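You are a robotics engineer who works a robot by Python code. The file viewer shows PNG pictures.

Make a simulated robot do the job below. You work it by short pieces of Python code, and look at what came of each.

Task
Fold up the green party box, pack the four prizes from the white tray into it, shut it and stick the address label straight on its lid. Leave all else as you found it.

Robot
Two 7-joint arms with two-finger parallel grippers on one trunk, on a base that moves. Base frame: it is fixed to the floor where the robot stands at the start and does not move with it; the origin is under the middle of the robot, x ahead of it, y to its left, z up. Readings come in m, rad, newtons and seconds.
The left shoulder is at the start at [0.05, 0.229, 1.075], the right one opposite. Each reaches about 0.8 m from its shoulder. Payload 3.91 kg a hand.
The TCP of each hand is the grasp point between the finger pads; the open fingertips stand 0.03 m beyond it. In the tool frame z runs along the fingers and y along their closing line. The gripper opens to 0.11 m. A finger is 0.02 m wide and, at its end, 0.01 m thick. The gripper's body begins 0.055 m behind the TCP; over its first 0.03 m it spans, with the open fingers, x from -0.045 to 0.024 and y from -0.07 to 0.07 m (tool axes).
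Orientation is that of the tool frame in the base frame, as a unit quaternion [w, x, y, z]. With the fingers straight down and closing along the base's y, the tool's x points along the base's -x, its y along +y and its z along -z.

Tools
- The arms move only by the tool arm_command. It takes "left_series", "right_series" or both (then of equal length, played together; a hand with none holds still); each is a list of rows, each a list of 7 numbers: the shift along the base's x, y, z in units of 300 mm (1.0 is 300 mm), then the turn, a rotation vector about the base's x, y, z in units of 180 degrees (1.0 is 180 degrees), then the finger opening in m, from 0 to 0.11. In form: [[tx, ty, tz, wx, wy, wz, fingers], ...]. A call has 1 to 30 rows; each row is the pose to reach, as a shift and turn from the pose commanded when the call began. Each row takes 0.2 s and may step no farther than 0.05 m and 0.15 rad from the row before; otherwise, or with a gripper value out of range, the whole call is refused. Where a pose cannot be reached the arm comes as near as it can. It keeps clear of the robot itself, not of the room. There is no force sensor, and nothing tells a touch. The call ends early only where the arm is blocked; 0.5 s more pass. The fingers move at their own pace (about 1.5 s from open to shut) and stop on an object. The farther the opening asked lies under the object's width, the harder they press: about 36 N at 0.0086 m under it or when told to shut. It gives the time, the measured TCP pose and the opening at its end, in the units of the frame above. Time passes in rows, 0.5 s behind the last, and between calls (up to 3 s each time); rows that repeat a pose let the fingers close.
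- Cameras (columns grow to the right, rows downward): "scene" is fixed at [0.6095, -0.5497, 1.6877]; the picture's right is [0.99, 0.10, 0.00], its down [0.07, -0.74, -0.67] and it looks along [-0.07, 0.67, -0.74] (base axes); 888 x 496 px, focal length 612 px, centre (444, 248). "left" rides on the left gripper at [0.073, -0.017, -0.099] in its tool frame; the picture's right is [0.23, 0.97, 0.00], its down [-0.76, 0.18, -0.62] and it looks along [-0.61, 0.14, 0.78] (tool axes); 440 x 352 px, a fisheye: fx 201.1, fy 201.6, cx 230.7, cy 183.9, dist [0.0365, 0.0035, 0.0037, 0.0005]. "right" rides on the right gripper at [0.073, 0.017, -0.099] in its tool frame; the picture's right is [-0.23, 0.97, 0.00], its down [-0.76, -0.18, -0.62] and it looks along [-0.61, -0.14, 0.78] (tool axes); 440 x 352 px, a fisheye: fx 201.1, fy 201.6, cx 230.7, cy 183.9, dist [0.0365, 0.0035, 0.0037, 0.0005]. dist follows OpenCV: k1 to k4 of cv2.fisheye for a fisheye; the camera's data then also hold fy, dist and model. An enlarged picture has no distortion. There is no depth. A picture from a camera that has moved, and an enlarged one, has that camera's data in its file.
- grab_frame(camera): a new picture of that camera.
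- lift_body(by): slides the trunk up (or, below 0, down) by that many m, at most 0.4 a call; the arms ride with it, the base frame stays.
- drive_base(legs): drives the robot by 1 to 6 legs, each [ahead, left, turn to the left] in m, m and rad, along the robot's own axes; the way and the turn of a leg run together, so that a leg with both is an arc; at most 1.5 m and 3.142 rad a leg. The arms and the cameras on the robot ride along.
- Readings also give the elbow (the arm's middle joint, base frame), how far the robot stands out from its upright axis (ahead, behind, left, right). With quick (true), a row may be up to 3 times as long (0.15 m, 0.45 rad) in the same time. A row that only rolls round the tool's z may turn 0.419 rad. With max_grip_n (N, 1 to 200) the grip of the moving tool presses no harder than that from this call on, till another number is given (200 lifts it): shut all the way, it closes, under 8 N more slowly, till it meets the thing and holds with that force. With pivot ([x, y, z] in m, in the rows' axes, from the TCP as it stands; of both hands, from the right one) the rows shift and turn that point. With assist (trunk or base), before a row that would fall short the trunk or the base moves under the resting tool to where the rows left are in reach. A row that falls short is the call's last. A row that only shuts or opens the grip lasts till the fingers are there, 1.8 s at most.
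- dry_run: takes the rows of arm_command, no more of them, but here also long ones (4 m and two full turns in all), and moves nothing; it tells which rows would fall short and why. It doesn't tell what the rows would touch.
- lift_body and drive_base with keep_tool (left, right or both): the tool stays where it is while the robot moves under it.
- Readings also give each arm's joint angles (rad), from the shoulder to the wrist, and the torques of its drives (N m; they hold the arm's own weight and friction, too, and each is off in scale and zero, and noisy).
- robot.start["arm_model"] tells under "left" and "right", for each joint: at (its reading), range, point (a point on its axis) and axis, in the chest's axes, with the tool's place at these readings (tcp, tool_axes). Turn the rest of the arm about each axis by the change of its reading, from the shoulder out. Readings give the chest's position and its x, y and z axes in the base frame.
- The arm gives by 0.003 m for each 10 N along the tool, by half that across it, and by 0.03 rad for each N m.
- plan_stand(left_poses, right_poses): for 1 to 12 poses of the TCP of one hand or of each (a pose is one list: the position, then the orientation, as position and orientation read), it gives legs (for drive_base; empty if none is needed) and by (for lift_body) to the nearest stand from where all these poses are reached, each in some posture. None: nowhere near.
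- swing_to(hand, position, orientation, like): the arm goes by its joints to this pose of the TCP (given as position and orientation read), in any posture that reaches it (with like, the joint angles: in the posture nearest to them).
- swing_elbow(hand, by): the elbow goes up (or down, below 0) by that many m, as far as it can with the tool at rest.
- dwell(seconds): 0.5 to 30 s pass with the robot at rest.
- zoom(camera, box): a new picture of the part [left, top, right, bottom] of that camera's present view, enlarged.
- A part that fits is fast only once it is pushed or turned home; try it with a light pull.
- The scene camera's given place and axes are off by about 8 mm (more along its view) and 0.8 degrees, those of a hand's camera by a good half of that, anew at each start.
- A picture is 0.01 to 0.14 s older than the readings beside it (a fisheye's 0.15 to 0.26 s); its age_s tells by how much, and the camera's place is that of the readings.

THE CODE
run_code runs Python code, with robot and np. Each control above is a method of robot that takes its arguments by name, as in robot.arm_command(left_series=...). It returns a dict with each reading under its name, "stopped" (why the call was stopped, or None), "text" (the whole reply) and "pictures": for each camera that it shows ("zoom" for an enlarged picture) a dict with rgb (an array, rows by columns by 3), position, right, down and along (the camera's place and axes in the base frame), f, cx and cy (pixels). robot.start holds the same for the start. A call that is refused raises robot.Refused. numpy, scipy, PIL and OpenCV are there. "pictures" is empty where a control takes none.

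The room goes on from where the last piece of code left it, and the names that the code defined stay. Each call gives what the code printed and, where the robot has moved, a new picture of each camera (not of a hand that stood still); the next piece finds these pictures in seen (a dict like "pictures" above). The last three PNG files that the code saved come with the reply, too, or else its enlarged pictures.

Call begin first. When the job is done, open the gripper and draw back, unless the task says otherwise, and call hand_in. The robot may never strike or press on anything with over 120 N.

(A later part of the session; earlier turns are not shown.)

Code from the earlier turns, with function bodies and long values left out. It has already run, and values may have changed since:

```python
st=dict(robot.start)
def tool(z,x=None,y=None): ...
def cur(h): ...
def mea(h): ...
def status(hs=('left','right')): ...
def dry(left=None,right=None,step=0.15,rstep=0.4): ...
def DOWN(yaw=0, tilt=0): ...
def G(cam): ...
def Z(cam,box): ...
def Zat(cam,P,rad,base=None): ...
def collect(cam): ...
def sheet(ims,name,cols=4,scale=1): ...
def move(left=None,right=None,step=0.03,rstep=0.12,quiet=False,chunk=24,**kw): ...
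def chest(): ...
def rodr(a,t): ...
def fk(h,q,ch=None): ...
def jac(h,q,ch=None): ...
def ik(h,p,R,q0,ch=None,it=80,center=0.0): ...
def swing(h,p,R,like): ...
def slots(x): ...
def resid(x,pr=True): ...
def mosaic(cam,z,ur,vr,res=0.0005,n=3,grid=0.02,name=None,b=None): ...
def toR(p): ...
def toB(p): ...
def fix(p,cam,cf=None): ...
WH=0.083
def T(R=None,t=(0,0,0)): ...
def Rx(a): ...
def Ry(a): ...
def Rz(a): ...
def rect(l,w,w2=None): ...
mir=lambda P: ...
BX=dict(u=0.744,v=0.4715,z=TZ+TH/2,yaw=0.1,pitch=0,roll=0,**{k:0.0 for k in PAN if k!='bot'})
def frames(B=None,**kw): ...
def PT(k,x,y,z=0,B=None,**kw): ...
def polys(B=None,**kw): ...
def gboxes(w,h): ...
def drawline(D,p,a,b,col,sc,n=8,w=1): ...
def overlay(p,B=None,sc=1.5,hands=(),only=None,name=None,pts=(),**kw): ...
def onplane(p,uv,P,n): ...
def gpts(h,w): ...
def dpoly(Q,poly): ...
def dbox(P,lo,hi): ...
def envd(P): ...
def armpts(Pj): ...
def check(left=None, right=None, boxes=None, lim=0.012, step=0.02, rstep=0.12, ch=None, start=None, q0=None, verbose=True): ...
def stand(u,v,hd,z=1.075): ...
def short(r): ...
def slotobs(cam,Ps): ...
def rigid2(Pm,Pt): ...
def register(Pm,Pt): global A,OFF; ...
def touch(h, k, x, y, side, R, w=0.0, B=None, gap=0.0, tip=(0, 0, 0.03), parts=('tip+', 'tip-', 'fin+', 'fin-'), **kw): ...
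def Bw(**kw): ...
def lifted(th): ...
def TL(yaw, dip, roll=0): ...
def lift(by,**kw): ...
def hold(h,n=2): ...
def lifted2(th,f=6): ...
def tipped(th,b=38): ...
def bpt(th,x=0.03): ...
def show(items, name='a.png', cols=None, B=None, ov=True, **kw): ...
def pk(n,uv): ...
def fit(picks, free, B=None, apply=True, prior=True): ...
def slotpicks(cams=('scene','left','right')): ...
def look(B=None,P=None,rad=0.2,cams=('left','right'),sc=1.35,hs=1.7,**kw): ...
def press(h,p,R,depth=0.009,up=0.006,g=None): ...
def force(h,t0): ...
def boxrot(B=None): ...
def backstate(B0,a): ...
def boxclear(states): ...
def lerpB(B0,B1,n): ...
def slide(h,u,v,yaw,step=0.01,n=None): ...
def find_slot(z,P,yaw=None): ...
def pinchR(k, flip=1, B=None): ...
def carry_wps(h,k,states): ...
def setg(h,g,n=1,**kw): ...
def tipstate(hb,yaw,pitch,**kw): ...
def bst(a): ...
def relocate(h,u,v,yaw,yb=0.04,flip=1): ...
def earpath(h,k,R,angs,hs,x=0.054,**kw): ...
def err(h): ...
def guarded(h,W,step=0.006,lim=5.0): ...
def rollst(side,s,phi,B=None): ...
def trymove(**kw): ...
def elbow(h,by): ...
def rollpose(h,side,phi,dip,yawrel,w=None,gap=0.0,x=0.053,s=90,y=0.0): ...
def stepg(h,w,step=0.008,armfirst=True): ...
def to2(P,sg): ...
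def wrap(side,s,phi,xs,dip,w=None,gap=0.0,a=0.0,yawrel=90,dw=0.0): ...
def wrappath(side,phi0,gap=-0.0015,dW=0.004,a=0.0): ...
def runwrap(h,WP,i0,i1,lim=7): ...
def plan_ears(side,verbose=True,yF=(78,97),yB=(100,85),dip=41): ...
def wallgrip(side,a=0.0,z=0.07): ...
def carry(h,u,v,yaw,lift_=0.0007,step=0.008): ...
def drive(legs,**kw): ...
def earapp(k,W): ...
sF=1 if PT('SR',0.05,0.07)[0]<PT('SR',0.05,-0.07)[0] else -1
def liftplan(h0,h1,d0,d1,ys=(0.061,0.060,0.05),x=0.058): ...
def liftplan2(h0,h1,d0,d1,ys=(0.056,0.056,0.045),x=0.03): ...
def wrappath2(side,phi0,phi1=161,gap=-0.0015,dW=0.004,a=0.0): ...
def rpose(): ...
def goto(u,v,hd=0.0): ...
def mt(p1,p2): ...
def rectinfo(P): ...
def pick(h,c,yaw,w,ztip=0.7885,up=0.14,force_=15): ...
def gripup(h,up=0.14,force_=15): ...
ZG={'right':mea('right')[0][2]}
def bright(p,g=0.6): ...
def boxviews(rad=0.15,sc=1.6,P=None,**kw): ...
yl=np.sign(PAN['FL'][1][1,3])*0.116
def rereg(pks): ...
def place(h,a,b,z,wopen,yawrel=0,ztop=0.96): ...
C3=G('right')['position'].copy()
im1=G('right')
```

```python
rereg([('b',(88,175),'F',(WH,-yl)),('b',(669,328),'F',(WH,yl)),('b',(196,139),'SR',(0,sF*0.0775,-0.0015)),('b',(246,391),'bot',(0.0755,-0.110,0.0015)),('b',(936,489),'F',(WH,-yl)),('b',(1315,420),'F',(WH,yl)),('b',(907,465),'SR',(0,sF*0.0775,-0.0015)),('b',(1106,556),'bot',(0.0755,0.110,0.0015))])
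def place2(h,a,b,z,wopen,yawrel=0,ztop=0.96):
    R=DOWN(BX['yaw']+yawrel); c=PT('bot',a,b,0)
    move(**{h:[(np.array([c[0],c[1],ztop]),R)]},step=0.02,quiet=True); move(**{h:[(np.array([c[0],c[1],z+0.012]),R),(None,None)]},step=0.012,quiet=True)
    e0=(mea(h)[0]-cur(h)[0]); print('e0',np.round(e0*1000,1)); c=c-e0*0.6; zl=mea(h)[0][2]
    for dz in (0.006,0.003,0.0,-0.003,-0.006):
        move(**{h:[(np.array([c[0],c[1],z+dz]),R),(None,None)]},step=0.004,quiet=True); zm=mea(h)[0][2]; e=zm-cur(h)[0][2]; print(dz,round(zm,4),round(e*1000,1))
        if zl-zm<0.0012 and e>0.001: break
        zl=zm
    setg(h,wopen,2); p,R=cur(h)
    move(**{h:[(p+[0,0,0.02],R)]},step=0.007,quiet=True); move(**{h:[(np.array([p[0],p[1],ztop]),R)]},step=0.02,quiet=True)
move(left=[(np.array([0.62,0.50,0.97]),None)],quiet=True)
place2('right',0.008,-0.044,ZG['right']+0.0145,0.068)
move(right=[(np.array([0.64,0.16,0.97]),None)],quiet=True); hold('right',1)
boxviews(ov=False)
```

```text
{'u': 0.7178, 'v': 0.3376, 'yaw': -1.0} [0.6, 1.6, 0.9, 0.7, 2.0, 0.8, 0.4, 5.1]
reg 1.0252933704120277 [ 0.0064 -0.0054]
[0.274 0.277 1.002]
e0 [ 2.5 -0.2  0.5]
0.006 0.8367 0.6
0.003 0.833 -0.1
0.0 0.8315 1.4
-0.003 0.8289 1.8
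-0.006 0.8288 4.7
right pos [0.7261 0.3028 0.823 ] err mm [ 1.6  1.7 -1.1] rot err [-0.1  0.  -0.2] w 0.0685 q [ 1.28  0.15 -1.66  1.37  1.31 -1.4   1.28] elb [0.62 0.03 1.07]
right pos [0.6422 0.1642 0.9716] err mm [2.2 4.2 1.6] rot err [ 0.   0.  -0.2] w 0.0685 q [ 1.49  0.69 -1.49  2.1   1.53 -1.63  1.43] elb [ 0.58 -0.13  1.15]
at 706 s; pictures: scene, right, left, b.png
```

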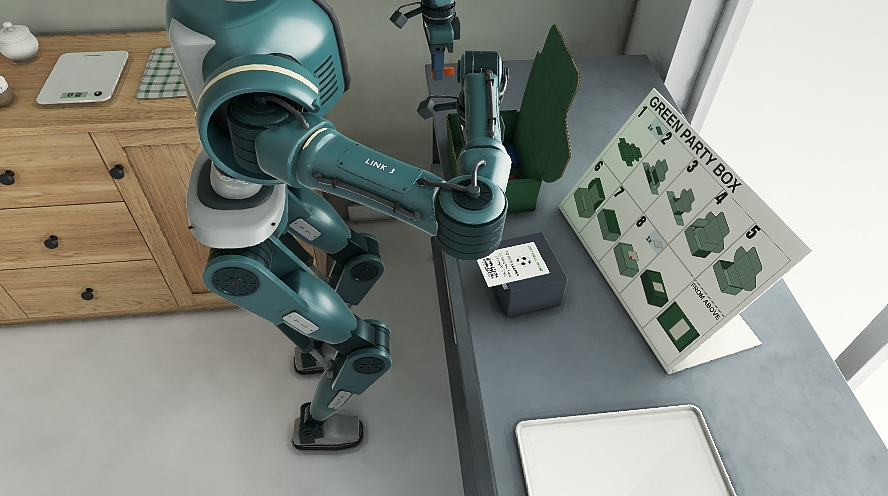

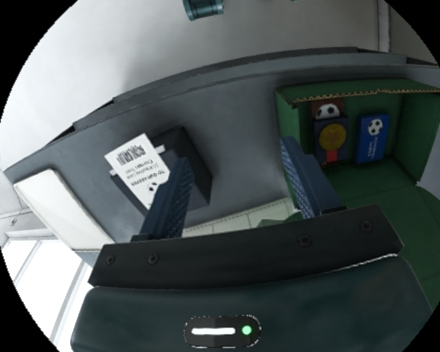

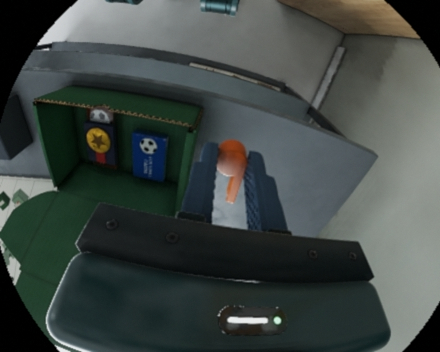

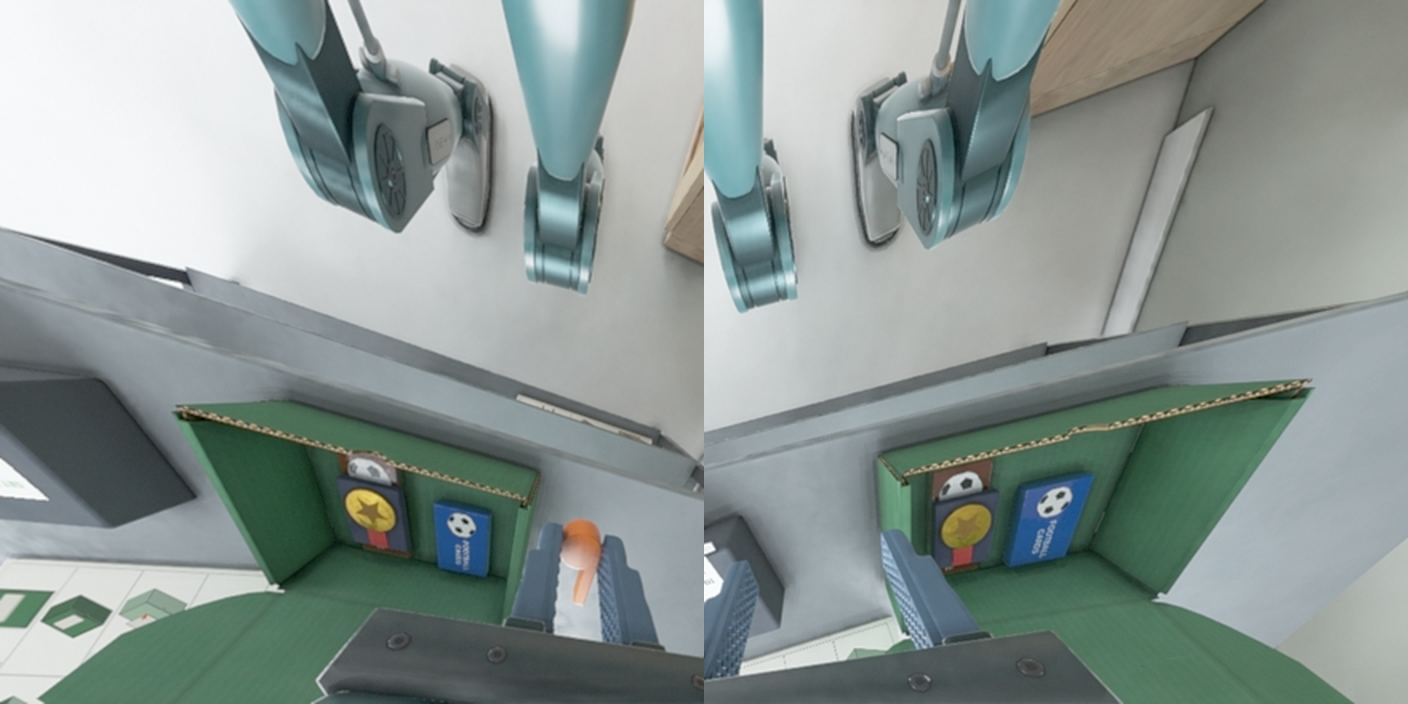

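```python
place2('left',0.012,0.042,ZG['left']+0.0165,0.036)
move(left=[(np.array([0.62,0.47,0.97]),DOWN(-15,0))],quiet=True,max_grip_n=200); move(right=[(np.array([0.62,0.20,0.97]),DOWN(15,0))],quiet=True,max_grip_n=200); hold('left',1)
boxviews(ov=False)
```

```text
e0 [-0.7  0.2  0.3]
0.006 0.8403 -0.5
0.003 0.8389 1.1
0.0 0.8362 1.4
-0.003 0.8335 1.7
-0.006 0.8333 4.5
left pos [0.73   0.3849 0.8289] err mm [-0.4 -2.   0.1] rot err [-0.1 -0.1 -0.1] w 0.036 q [ 1.16  0.5  -1.48  1.6   1.21 -1.48  1.09] elb [0.58 0.64 1.05]
left pos [0.6199 0.4675 0.9695] err mm [-0.1 -2.5 -0.5] rot err [-0.3  0.1  0. ] w 0.036 q [ 1.31  0.93 -1.31  2.23  1.49 -1.71  1.  ] elb [0.51 0.75 1.12]
at 719 s; pictures: scene, right, left, b.png
```

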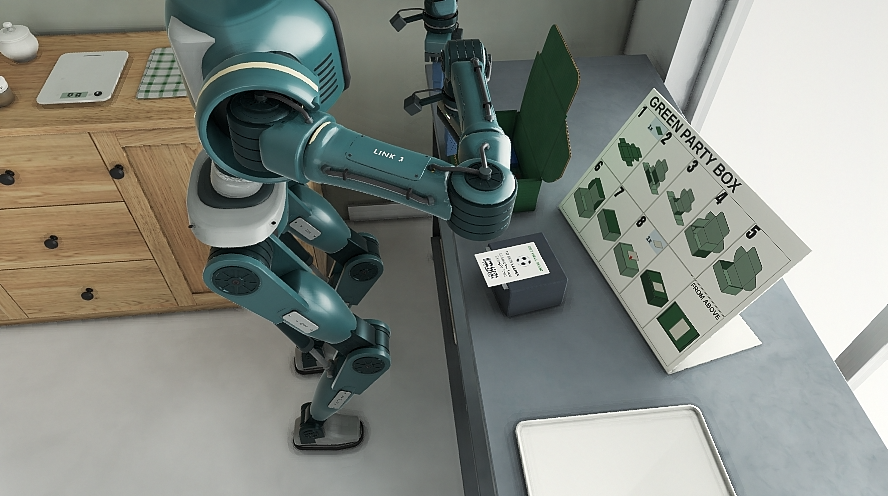

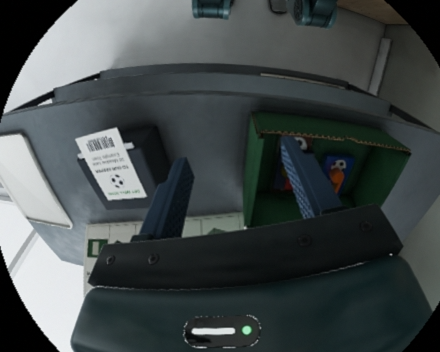

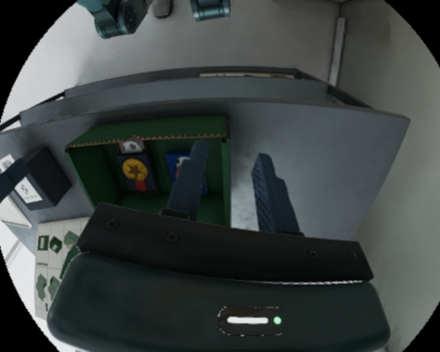

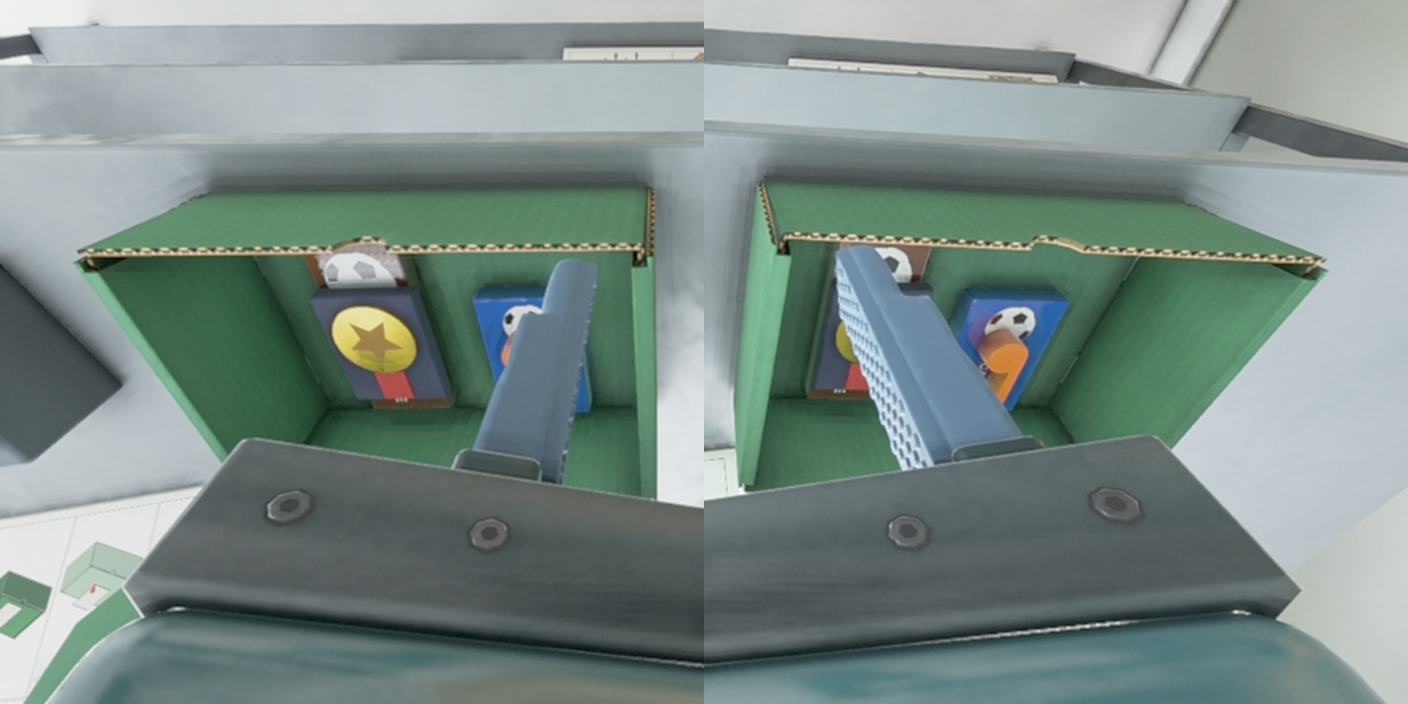

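```python
pks=[('b',(80,251),'F',(WH,-yl)),('b',(644,247),'F',(WH,yl)),('b',(196,196),'SR',(0,sF*0.0775,-0.0015)),('b',(330,406),'bot',(0.0755,-0.110,0.0015)),('b',(780,236),'F',(WH,-yl)),('b',(1324,261),'F',(WH,yl)),('b',(760,183),'SR',(0,sF*0.0775,-0.0015)),('b',(1046,407),'bot',(0.0755,0.110,0.0015))]
fit(pks,'u v yaw F',apply=False)
z=Z('scene',[470,10,640,225]); print(z['rgb'].shape)
show([(bright(z,0.7),1.3)],'a.png',ov=False); show([(bright(z,0.7),1.3)],'c.png',only=['lid','DL','DR','tuck','B','SR','TL'])
```

```text
{'u': 0.717, 'v': 0.3452, 'yaw': -0.3, 'F': 87.1} [0.5, 2.4, 5.3, 1.6, 1.0, 1.0, 2.7, 1.1]
(496, 888, 3)
at 719 s; pictures: a.png, c.png
```

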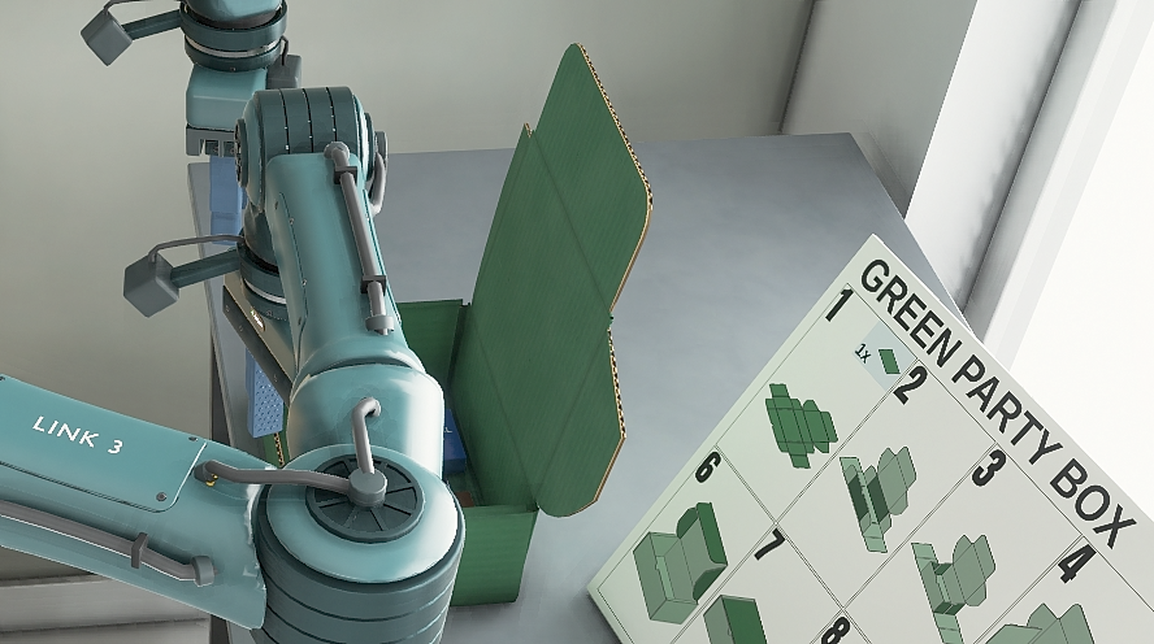

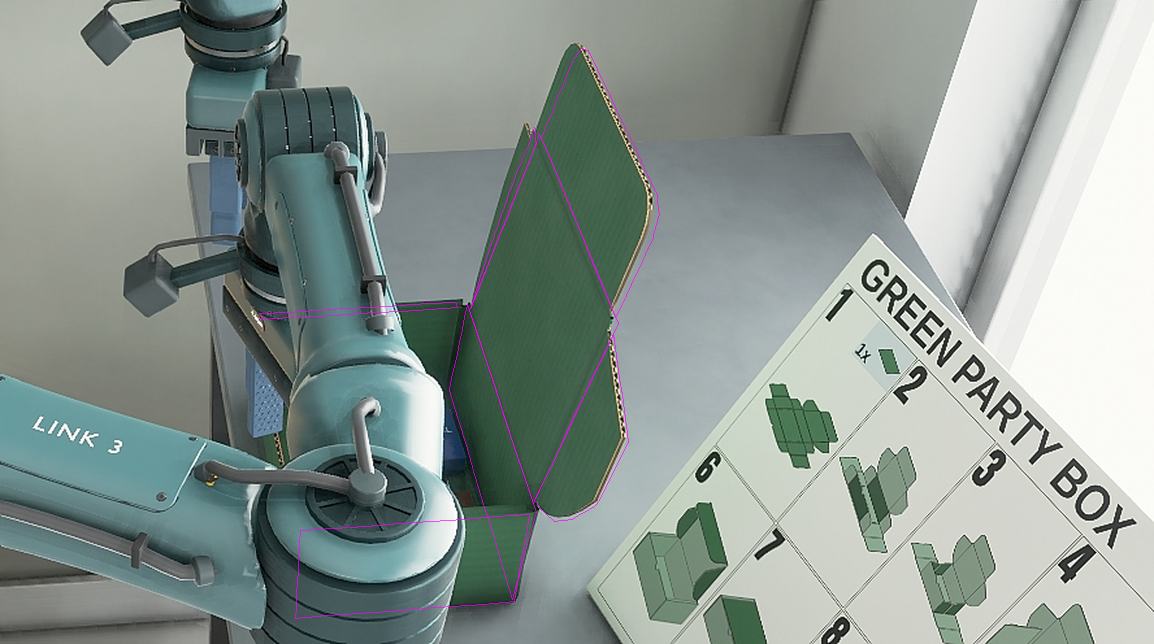

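```python
yR=1 if PT('lid',0.1,0.1)[1]<PT('lid',0.1,-0.1)[1] else -1
fit([('a',(527,124),'DL',(0.074,-0.117)),('a',(624,436),'DR',(0.074,0.117)),('a',(596,501),'DR',(0.074,0.066)),('a',(612,317),'lid',(0.1495,yR*0.1075)),('a',(583,46),'tuck',(0.076,-yR*0.084)),('a',(651,196),'tuck',(0.076,yR*0.084))],'lid DL DR tuck')
def flapgrip(k,phi,psi=45,cam=1,xy=(0.058,0.102),**kw):
    sg=1 if k=='DR' else -1; B=Bw(**{k:phi},**kw); F=frames(B)[k]; ex=F[:3,0]; ey=F[:3,1]*sg
    s,c=np.sin(np.radians(psi)),np.cos(np.radians(psi))
    R=tool(-s*ex-c*ey,x=cam*(c*ex-s*ey)); return (F[:3,3]+xy[0]*ex+xy[1]*ey,R),B
Rhl=DOWN(BX['yaw'],40); phl=PT('bot',-0.02,0.115,0.068)
for psi in (45,55):
  for cam in (1,-1):
    L=[flapgrip('DR',ph,psi,cam) for ph in [BX['DR'],20,40,60,80,100,120,136]]
    (p,R),_=L[0]; f=R.apply([0,0,1])
    pre=[(np.array([0.70,0.10,1.05]),R,0.03),(p-0.075*f,R,0.03),(p,R,0.03),(p,R,0.003)]
    print(psi,cam)
    res,notes=check(right=pre+[l[0] for l in L],boxes=[BX]*4+[l[1] for l in L],start={'left':(phl,Rhl,0.009)},lim=0.02,verbose=False)
    print({k:(round(v[0]*1000),v[1]) for k,v in res.items() if k[0]!='left' and k[2]!='DR'},notes[:1],notes[-1:])
    dry(right=pre+[l[0] for l in L[2::2]]+[L[-1][0]])
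```

```text
{'lid': -7.2, 'DL': -17.6, 'DR': -0.7, 'tuck': -2.1} [0.5, 3.3, 2.3, 3.2, 2.3, 1.0]
45 1
{('right', 'tip+', 'lid'): (11, 11), ('right', 'body', 'lid'): (9, 11), ('right', 'body', 'tuck'): (5, 11), ('right', 'fin+', 'lid'): (19, 11)} [] []
every row is in reach
45 -1
{('right', 'tip-', 'lid'): (11, 11), ('right', 'body', 'lid'): (9, 11), ('right', 'body', 'tuck'): (5, 11), ('right', 'fin-', 'lid'): (19, 11)} ['right wp6 ik err 0.030 q [ 1.13  0.75 -1.14  1.75  1.46 -1.07  3.  ]'] ['right wp11 ik err 0.314 q [ 0.67 -0.4  -0.1   1.37 -1.19 -1.99  3.  ]']
every row is in reach
55 1
{('right', 'tip+', 'lid'): (9, 11), ('hands', '', ''): (32, 10), ('right', 'tip-', 'lid'): (19, 11), ('right', 'body', 'lid'): (12, 11), ('right', 'body', 'tuck'): (11, 11)} [] []
every row is in reach
55 -1
{('right', 'tip-', 'lid'): (9, 11), ('right', 'tip+', 'lid'): (19, 11), ('right', 'body', 'lid'): (12, 11), ('right', 'body', 'tuck'): (11, 11)} ['right wp6 ik err 0.012 q [ 0.88  0.74 -0.88  1.81  1.36 -1.    3.  ]'] ['right wp11 ik err 0.333 q [ 0.6  -0.4  -0.23  1.36 -1.24 -1.91  3.  ]']
every row is in reach
at 719 s; pictures: scene
```

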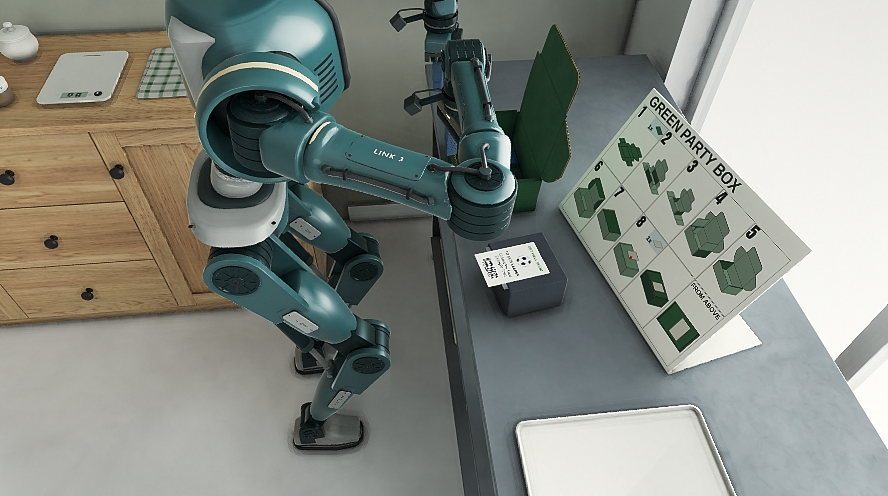

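```python
fh=Rhl.apply([0,0,1])
Wl=[(phl-0.07*fh+[0,0,0.02],Rhl,0.035),(phl-0.045*fh,Rhl),(phl,Rhl)]
check(left=Wl); r=dry(left=Wl); assert 'every row' in r['text']
move(left=Wl[:2],step=0.02,quiet=True); move(left=Wl[2:],step=0.01); setg('left',0.0,1)
p,R=cur('left'); move(left=[(p-[0,0,0.004],R),(None,None)],step=0.002)
L=[flapgrip('DR',ph,52,1) for ph in [BX['DR'],15,30,45,60,75,90,105,120,135]]
(p,R),_=L[0]; f=R.apply([0,0,1])
pre=[(np.array([0.70,0.10,1.05]),R,0.03),(p-0.075*f,R,0.03),(p-0.05*f,R,0.03)]
move(right=pre,step=0.025); hold('right',1)
show([(bright(G('right')),2)],'b.png',only=['DR','lid','tuck'])
show([(bright(Zat('scene',p,0.1),0.7),1.3)],'a.png',only=['DR','lid','tuck'])
```

```text
L.body-SL 10@2; L.body-TL 10@2; L.body-IL 10@2; L.body-F 12@2
left end q [ 0.84  0.9  -1.42  2.2   0.28 -1.31  1.39]
every row is in reach
left pos [0.6977 0.4592 0.8517] err mm [-0.3 -0.8  2.2] rot err [-0.  0.  0.] w 0.0346 q [ 0.97  0.91 -1.54  2.21  0.3  -1.3   1.46] elb [0.48 0.74 1.05]
left pos [0.6974 0.4592 0.8516] err mm [-0.6 -0.8  2.1] rot err [-0.1  0.  -0. ] w 0.0091 q [ 0.97  0.91 -1.54  2.21  0.3  -1.3   1.46] elb [0.48 0.74 1.05]
left pos [0.6974 0.4593 0.8516] err mm [-0.6 -0.7  6.1] rot err [-0.1 -0.1 -0.1] w 0.0092 q [ 0.98  0.91 -1.56  2.2   0.3  -1.29  1.47] elb [0.48 0.74 1.05]
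right pos [0.8308 0.1414 0.995 ] err mm [3.2 1.3 1.7] rot err [ 0.1 -0.1 -0. ] w 0.0305 q [ 1.24  0.64 -1.14  1.13  2.13 -1.41 -1.09] elb [ 0.58 -0.12  1.09]
right pos [0.8311 0.1415 0.9948] err mm [3.6 1.4 1.5] rot err [ 0.1 -0.1 -0. ] w 0.0305 q [ 1.24  0.64 -1.14  1.13  2.13 -1.4  -1.09] elb [ 0.58 -0.12  1.09]
at 729 s; pictures: scene, right, left, b.png, a.png
```

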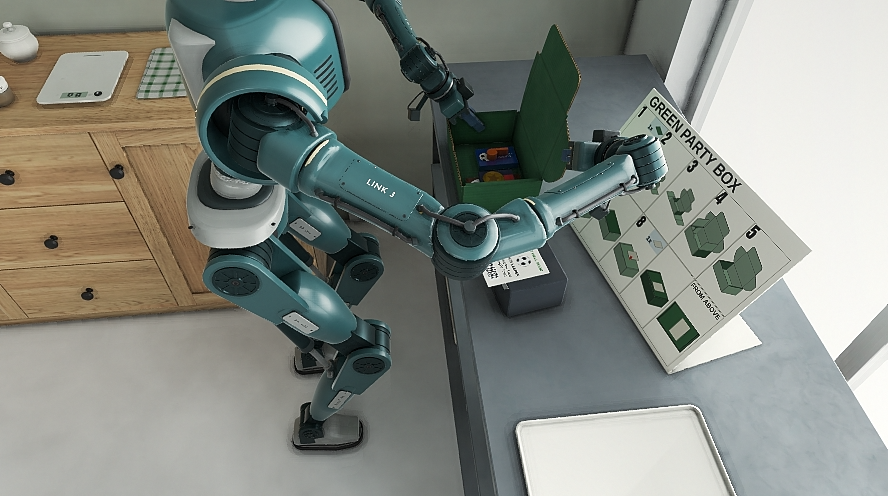

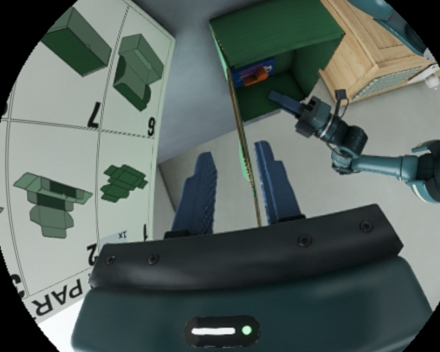

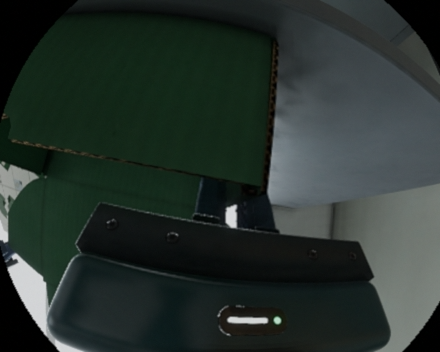

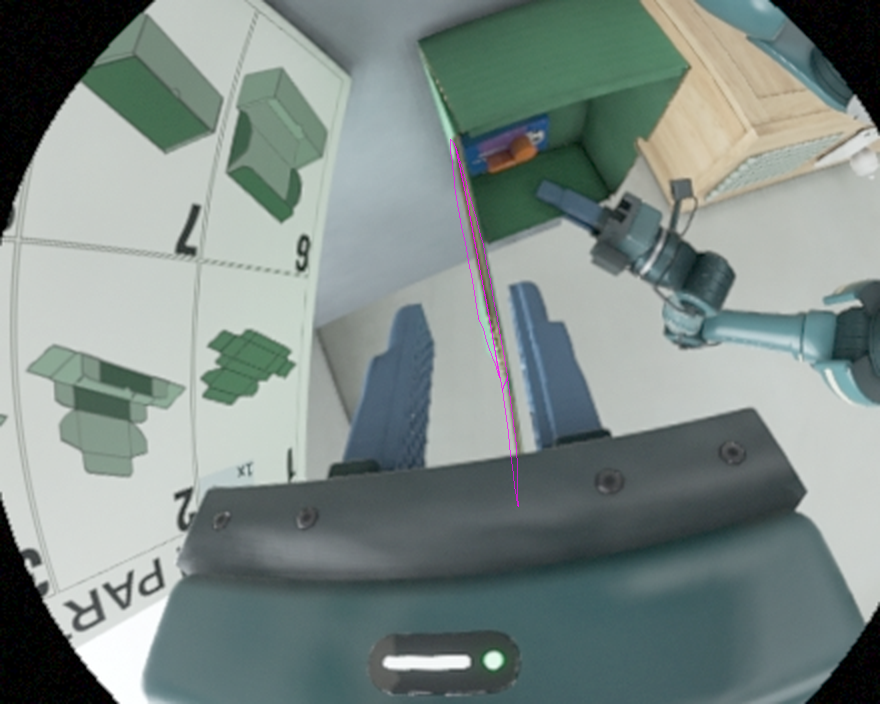

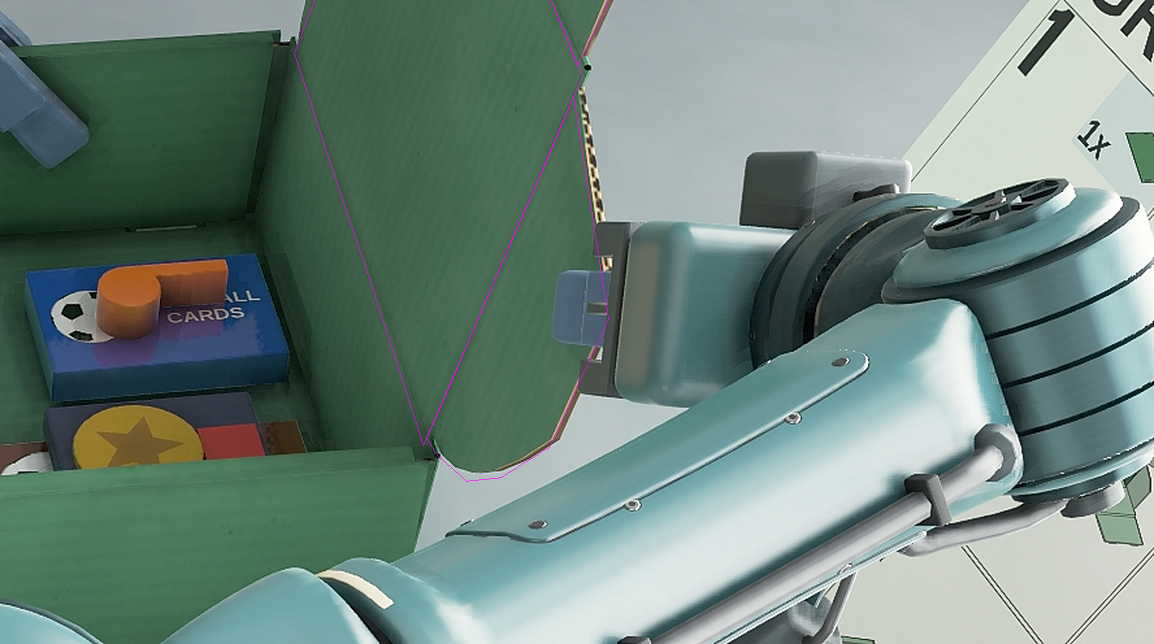

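```python
(p,R),_=L[0]
move(right=[(p-[0.002,0,0],R)],step=0.01); setg('right',0.0,1)
ok=guarded('right',[l[0] for l in L[1:7]],step=0.006,lim=8); BX['DR']=90
status()
show([(bright(G('right')),1.7),(bright(G('left')),1.7)],'b.png',only=['DR','lid','tuck','F'])
show([(bright(Zat('scene',PT('lid',0.05,0),0.17),0.7),1.3)],'a.png',only=['DR','lid','tuck','SR'])
```

```text
right pos [0.8193 0.179  0.9638] err mm [ 0.2 -0.5  0.6] rot err [ 0.1 -0.1 -0. ] w 0.0305 q [ 1.19  0.6  -1.18  1.19  2.1  -1.3  -1.06] elb [ 0.58 -0.11  1.07]
right pos [0.8196 0.1789 0.9642] err mm [ 0.5 -0.6  1. ] rot err [0.1 0.  0.3] w 0.0025 q [ 1.2   0.6  -1.18  1.19  2.1  -1.3  -1.06] elb [ 0.58 -0.11  1.08]
1.3 1.8 1.7 3.6 1.9 2.1 
left pos [0.6979 0.4591 0.8516] err mm [-0.1 -0.9  6.1] rot err [ 0.  -0.1 -0.1] w 0.0092 q [ 0.98  0.91 -1.56  2.2   0.3  -1.29  1.47] elb [0.49 0.74 1.05]
right pos [0.7648 0.2364 0.9758] err mm [ 1.3 -1.1  1.2] rot err [-0.1 -0.2 -0.2] w 0.0024 q [ 1.31  0.43 -1.46  1.97  0.64 -1.62  1.48] elb [ 0.61 -0.06  1.1 ]
at 739 s; pictures: scene, right, b.png, a.png
```

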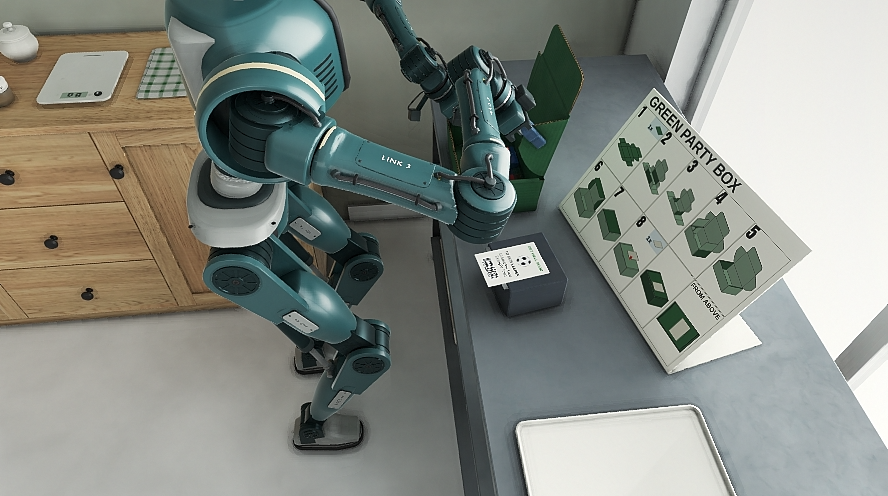

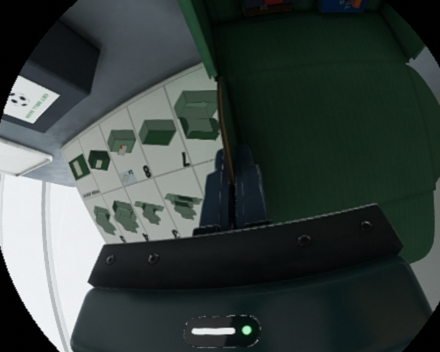

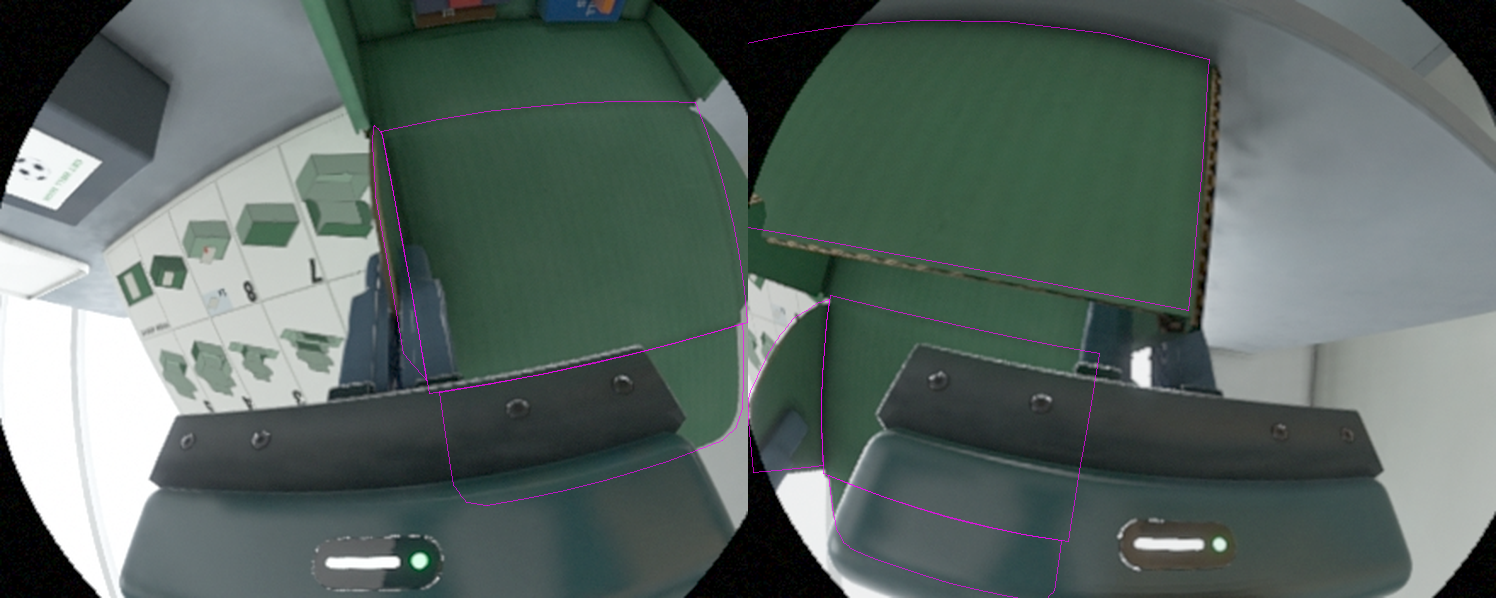

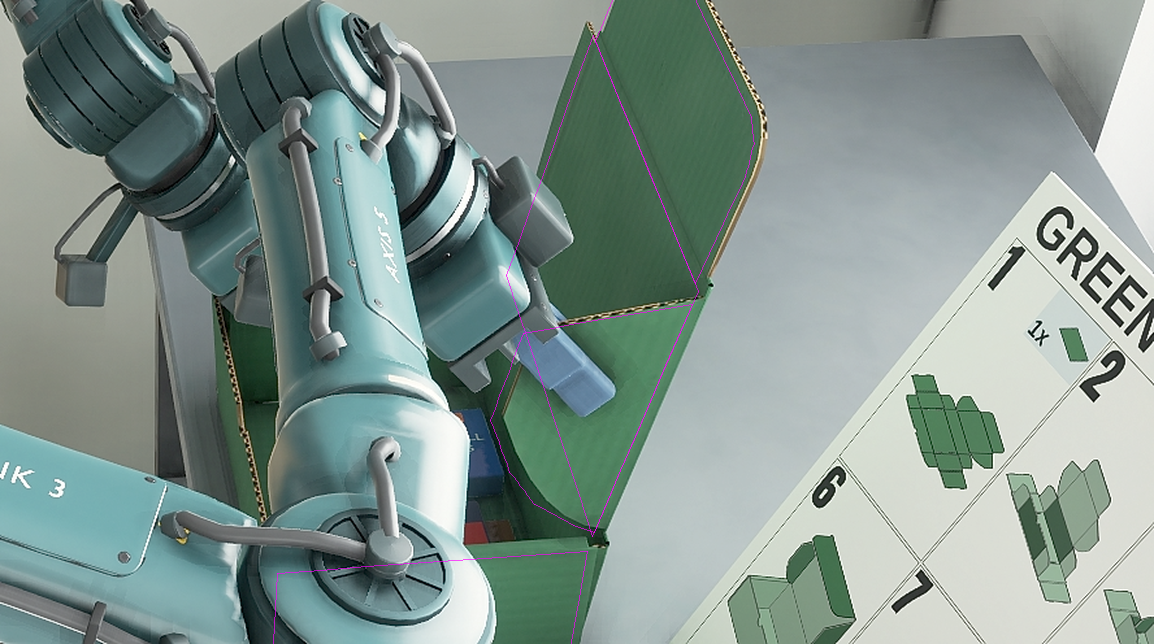

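```python
ok=guarded('right',[l[0] for l in L[7:]],step=0.006,lim=8); hold('right',2)
Lb=[flapgrip('DR',ph,52,1)[0] for ph in (120,108,97)]
move(right=Lb,step=0.006); setg('right',0.04,1)
p,R=cur('right'); f=R.apply([0,0,1]); move(right=[(p-0.065*f,R)],step=0.015); hold('right',1)
BX['DR']=97
show([(bright(Zat('right',PT('DR',0.04,0.07),0.08)),1.6),(bright(G('left')),1.7)],'b.png',only=['DR','lid','tuck','F','IR'])
```

```text
1.9 1.6 3.4 
right pos [0.783  0.2789 0.9734] err mm [2.8 0.4 2.1] rot err [-0.1 -0.2 -0.1] w 0.0024 q [ 1.52 -0.07 -1.7   1.31  0.96 -1.96  2.04] elb [0.63 0.1  1.15]
right pos [0.7664 0.2456 0.9761] err mm [2.5 1.  1.6] rot err [-0.2 -0.2 -0.1] w 0.0024 q [ 1.65  0.33 -1.8   1.9   0.87 -1.51  1.79] elb [ 0.63 -0.03  1.19]
right pos [0.7644 0.2446 0.976 ] err mm [ 0.4 -0.   1.5] rot err [-0.2 -0.2 -0.1] w 0.0401 q [ 1.65  0.33 -1.8   1.91  0.86 -1.52  1.8 ] elb [ 0.63 -0.03  1.18]
right pos [0.7245 0.2481 1.0228] err mm [ 2.7 -2.7 -0.9] rot err [-0.2 -0.3 -0.1] w 0.0401 q [ 1.74  0.33 -1.72  2.04  0.99 -1.64  1.85] elb [ 0.62 -0.03  1.21]
right pos [0.7247 0.2482 1.0227] err mm [ 2.9 -2.7 -1. ] rot err [-0.2 -0.3 -0.1] w 0.0401 q [ 1.74  0.33 -1.72  2.04  0.99 -1.64  1.85] elb [ 0.62 -0.03  1.21]
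at 747 s; pictures: scene, right, b.png
```

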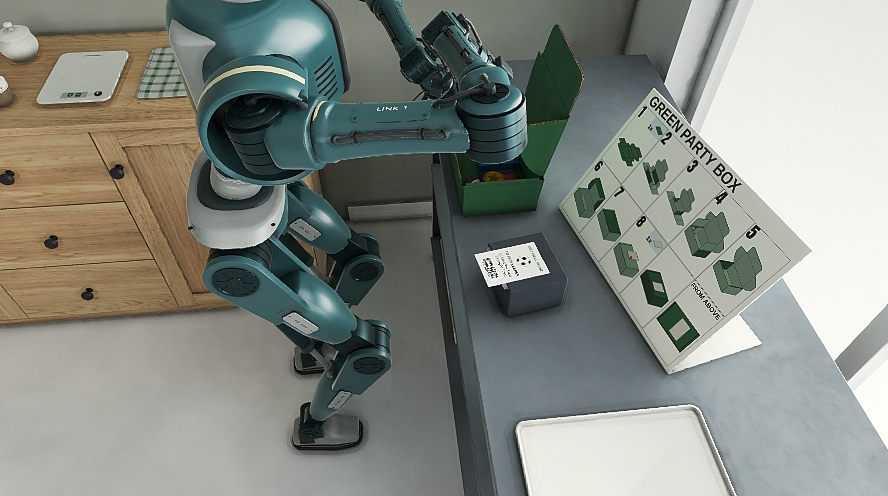

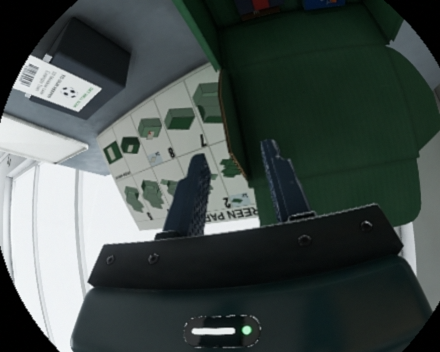

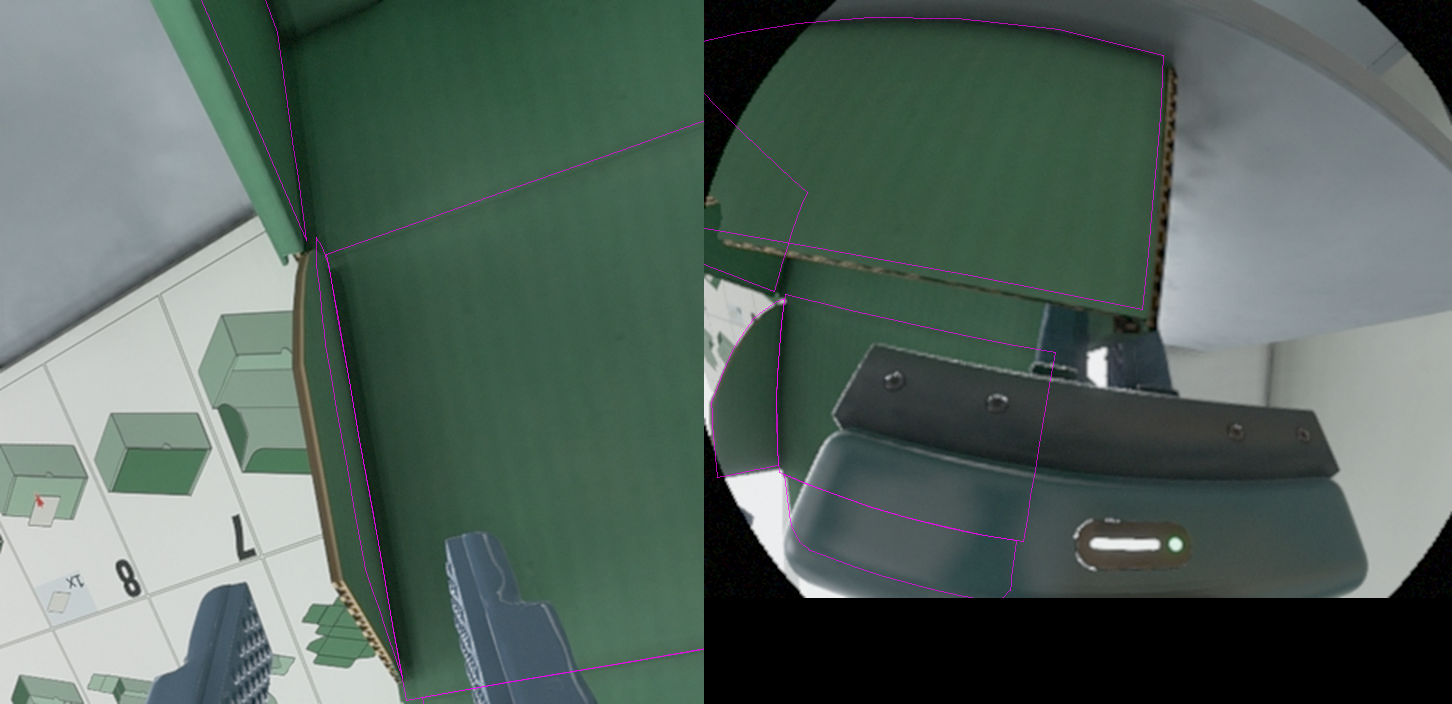

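```python
fit([('b',(337,581),'DR',(0.074,0.117)),('b',(298,365),'DR',(0.074,0.066)),('b',(398,680),'DR',(0.0,0.142)),('b',(300,266),'DR',(0.036,0.017),(0.055,0.036))],'DR lid')
```

```text
{'DR': 91.4, 'lid': -8.3} [0.3, 0.6, 2.1, 0.0]
at 747 s; pictures: none, as the robot has not moved
```

```python
xy=(0.062,0.101)
L=[flapgrip('DR',ph,56,1,xy) for ph in [91.4,105,118,130,140]]
(p,R),_=L[0]; f=R.apply([0,0,1]); pre=[(p-0.06*f,R,0.03),(p,R,0.03)]
res,notes=check(right=pre+[(*l[0],0.003) for l in L],boxes=[BX]*2+[l[1] for l in L],lim=0.02,verbose=False)
print({k:(round(v[0]*1000),v[1]) for k,v in res.items() if k[0]!='left' and k[2]!='DR'},notes[:1]); r=dry(right=pre+[l[0] for l in L])
assert 'every row' in r['text'] and min(v[0] for k,v in res.items() if k[0]!='left' and k[2]!='DR')>0.004
move(right=pre,step=0.012); setg('right',0.0,1)
ok=guarded('right',[l[0] for l in L[1:]],step=0.006,lim=8); hold('right',2)
move(right=[flapgrip('DR',ph,56,1,xy)[0] for ph in (125,112,101)],step=0.006); setg('right',0.04,1)
p,R=cur('right'); f=R.apply([0,0,1]); move(right=[(p-0.065*f,R)],step=0.015); hold('right',1)
BX['DR']=96
show([(bright(Zat('right',PT('DR',0.04,0.07),0.08)),1.6)],'b.png',only=['DR','lid','tuck','F','IR'])
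```

```text
{('hands', '', ''): (33, 5), ('right', 'tip+', 'lid'): (10, 6), ('right', 'body', 'lid'): (7, 6), ('right', 'body', 'tuck'): (7, 6), ('right', 'fin+', 'lid'): (19, 6), ('right', 'tip-', 'lid'): (20, 6)} []
every row is in reach
right pos [0.764  0.2372 0.9768] err mm [ 2.6 -1.8  1.7] rot err [ 0.1 -0.1 -0. ] w 0.0305 q [ 1.65  0.4  -1.82  1.98  0.78 -1.44  1.76] elb [ 0.62 -0.05  1.18]
right pos [0.7639 0.2381 0.9757] err mm [ 2.5 -0.9  0.6] rot err [0.2 0.1 0.1] w 0.0023 q [ 1.65  0.4  -1.82  1.99  0.78 -1.44  1.76] elb [ 0.62 -0.05  1.18]
2.8 3.2 4.3 3.9 
right pos [0.785  0.2833 0.9732] err mm [ 2.  -1.7  2.7] rot err [ 0.5 -0.5  0.1] w 0.0022 q [ 1.62 -0.18 -1.9   1.18  1.16 -1.88  2.13] elb [0.62 0.13 1.18]
right pos [0.7639 0.2491 0.9773] err mm [ 1.4 -0.2  2.4] rot err [ 0.1 -0.   0. ] w 0.0022 q [ 1.73  0.24 -1.93  1.88  0.89 -1.5   1.96] elb [ 0.63 -0.    1.22]
right pos [0.7638 0.2482 0.9765] err mm [ 1.3 -1.1  1.6] rot err [ 0.1 -0.1 -0.1] w 0.0402 q [ 1.73  0.24 -1.93  1.88  0.89 -1.5   1.95] elb [ 0.63 -0.    1.22]
right pos [0.7209 0.2584 1.0224] err mm [ 2.4 -1.2  0.8] rot err [ 0.2 -0.1 -0.1] w 0.0402 q [ 1.82  0.22 -1.84  2.02  1.01 -1.62  2.01] elb [0.62 0.   1.24]
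right pos [0.7209 0.2581 1.0226] err mm [ 2.4 -1.5  1. ] rot err [ 0.2 -0.1 -0.1] w 0.0402 q [ 1.82  0.23 -1.84  2.02  1.01 -1.62  2.01] elb [0.62 0.   1.24]
at 758 s; pictures: scene, right, b.png
```

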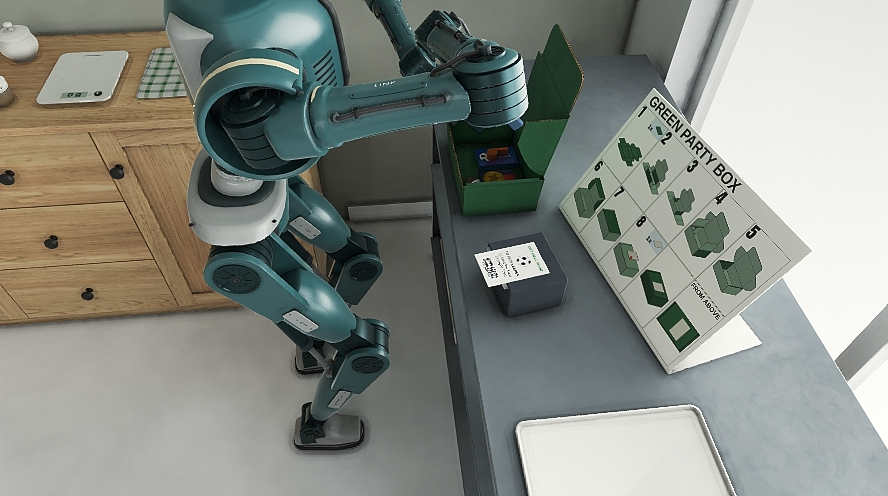

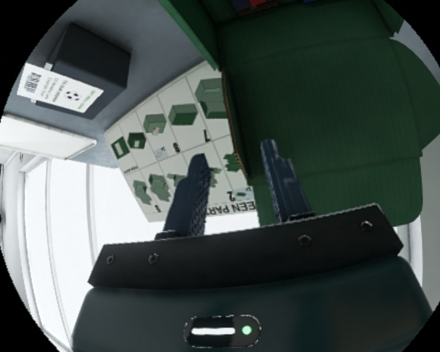

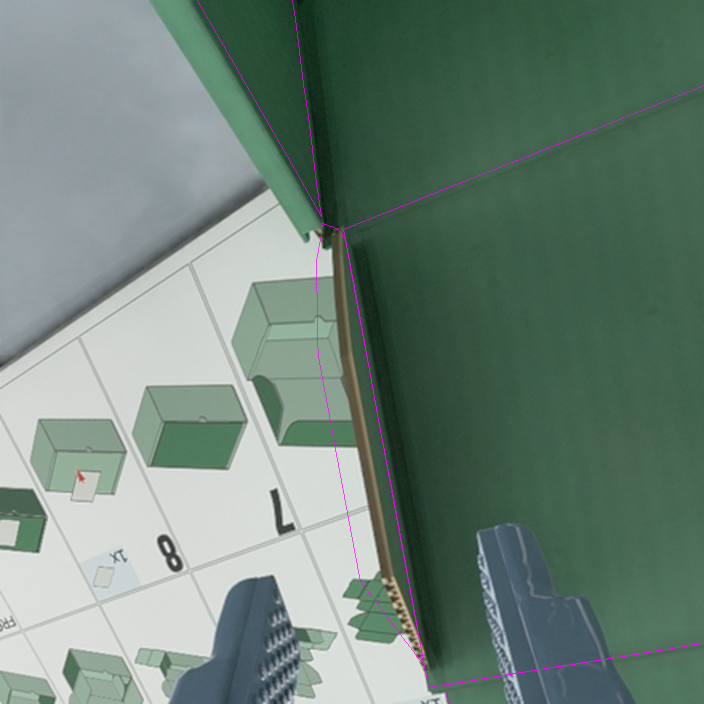

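```python
fit([('b',(387,579),'DR',(0.074,0.117)),('b',(347,355),'DR',(0.074,0.066)),('b',(424,668),'DR',(0.0,0.142))],'DR')
Rhr=DOWN(BX['yaw'],40); phr=PT('bot',-0.02,-0.115,0.068); fh=Rhr.apply([0,0,1])
Wr=[(np.array([0.66,0.23,0.97]),Rhr,0.035),(phr-0.07*fh+[0,0,0.02],Rhr,0.035),(phr-0.045*fh,Rhr),(phr,Rhr)]
check(right=Wr); r=dry(right=Wr); assert 'every row' in r['text']
move(right=Wr[:3],step=0.02,quiet=True); move(right=Wr[3:],step=0.01); setg('right',0.0,1)
p,R=cur('right'); move(right=[(p-[0,0,0.003],R),(None,None)],step=0.002)
setg('left',0.035,1); p,R=cur('left'); move(left=[(p-0.06*fh+[0,0,0.02],R)],step=0.015,quiet=True)
sL=flapgrip
L=[flapgrip('DL',ph,56,1,xy) for ph in [BX['DL'],0,15,30,45,60,75,90,105,120,130,138]]
(p,R),_=L[0]; f=R.apply([0,0,1])
pre=[(np.array([0.68,0.56,1.0]),DOWN(-30,35),0.035),(np.array([0.78,0.60,1.04]),R,0.035),(p-0.075*f,R,0.035),(p-0.05*f,R,0.035)]
res,notes=check(left=pre+[(p,R,0.035)]+[(*l[0],0.003) for l in L],boxes=[BX]*5+[l[1] for l in L],lim=0.02,verbose=False)
print({k:(round(v[0]*1000),v[1]) for k,v in res.items() if k[0]!='right'},notes[:1]); r=dry(left=pre+[l[0] for l in L[::2]]+[L[-1][0]])
```

```text
{'DR': 100.8} [0.6, 1.2, 0.7]
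L.fin+-FL -1@0; L.fin--FL -1@0; L.tip+-FL -1@0; L.tip--FL -1@0; L.tip+-SL -1@0; L.tip--IL -1@0; L.fin+-TL -1@0; L.fin--TL -1@0; L.fin--IL -1@0; L.fin+-SL -1@0; L.tip+-BL -0@0; L.tip--BL -0@0; L.tip--SL 2@0; L.fin--SL 2@0; L.fin+-IL 2@0; L.tip+-IL 2@0; L.car+-TL 4@0; L.car--TL 4@0; L.car--IL 5@0; L.car+-SL 5@0; L.car--SL 5@0; L.car+-IL 5@0; L.car+-FL 6@0; L.car--FL 6@0; L.body-SL 6@0; L.body-TL 6@0; L.body-IL 6@0; L.body-FL 8@0; L.body-F 9@0; R.body-SR 10@3; R.body-TR 10@3; R.body-IR 10@3; R.body-F 12@3
right end q [ 1.06  0.46 -1.68  2.03  0.31 -1.54  1.67]
every row is in reach
right pos [0.6998 0.2301 0.8509] err mm [1.8 0.1 1.4] rot err [-0.1 -0.2 -0. ] w 0.0351 q [ 1.53  0.3  -2.16  2.02  0.55 -1.34  2.09] elb [ 0.63 -0.02  1.15]
right pos [0.699  0.2293 0.8506] err mm [ 1.  -0.7  1.1] rot err [-0.1 -0.2 -0. ] w 0.0091 q [ 1.53  0.3  -2.16  2.02  0.55 -1.34  2.09] elb [ 0.63 -0.02  1.15]
right pos [0.699  0.2294 0.8506] err mm [ 1.  -0.6  4.1] rot err [-0.3 -0.3  0.1] w 0.009 q [ 1.53  0.3  -2.15  2.02  0.55 -1.34  2.09] elb [ 0.63 -0.02  1.15]
left pos [0.6975 0.4598 0.8476] err mm [-0.5 -0.2  2.1] rot err [ 0.1  0.1 -0.1] w 0.035 q [ 0.97  0.9  -1.57  2.18  0.28 -1.28  1.48] elb [0.48 0.74 1.05]
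{('left', 'tip+', 'DL'): (0, 6), ('left', 'tip-', 'DL'): (0, 6), ('left', 'fin+', 'DL'): (0, 6), ('left', 'fin-', 'DL'): (0, 6), ('hands', '', ''): (32, 14), ('left', 'tip-', 'lid'): (11, 16), ('left', 'body', 'lid'): (11, 16), ('left', 'body', 'tuck'): (11, 16)} ['left wp1 ik err 0.010 q [ 1.37  0.74 -1.2   0.7   2.3  -2.01 -1.58]']
left hand would fall short: row 7, 8, 9 (row 7: joint 5, 6 at its end (1 is at the shoulder); short by 0.069 m and 0.0 rad; another posture of the arm reaches the last pose; with assist the robot looks for a place from which the rows are in reach)
at 766 s; pictures: scene, right, left
```

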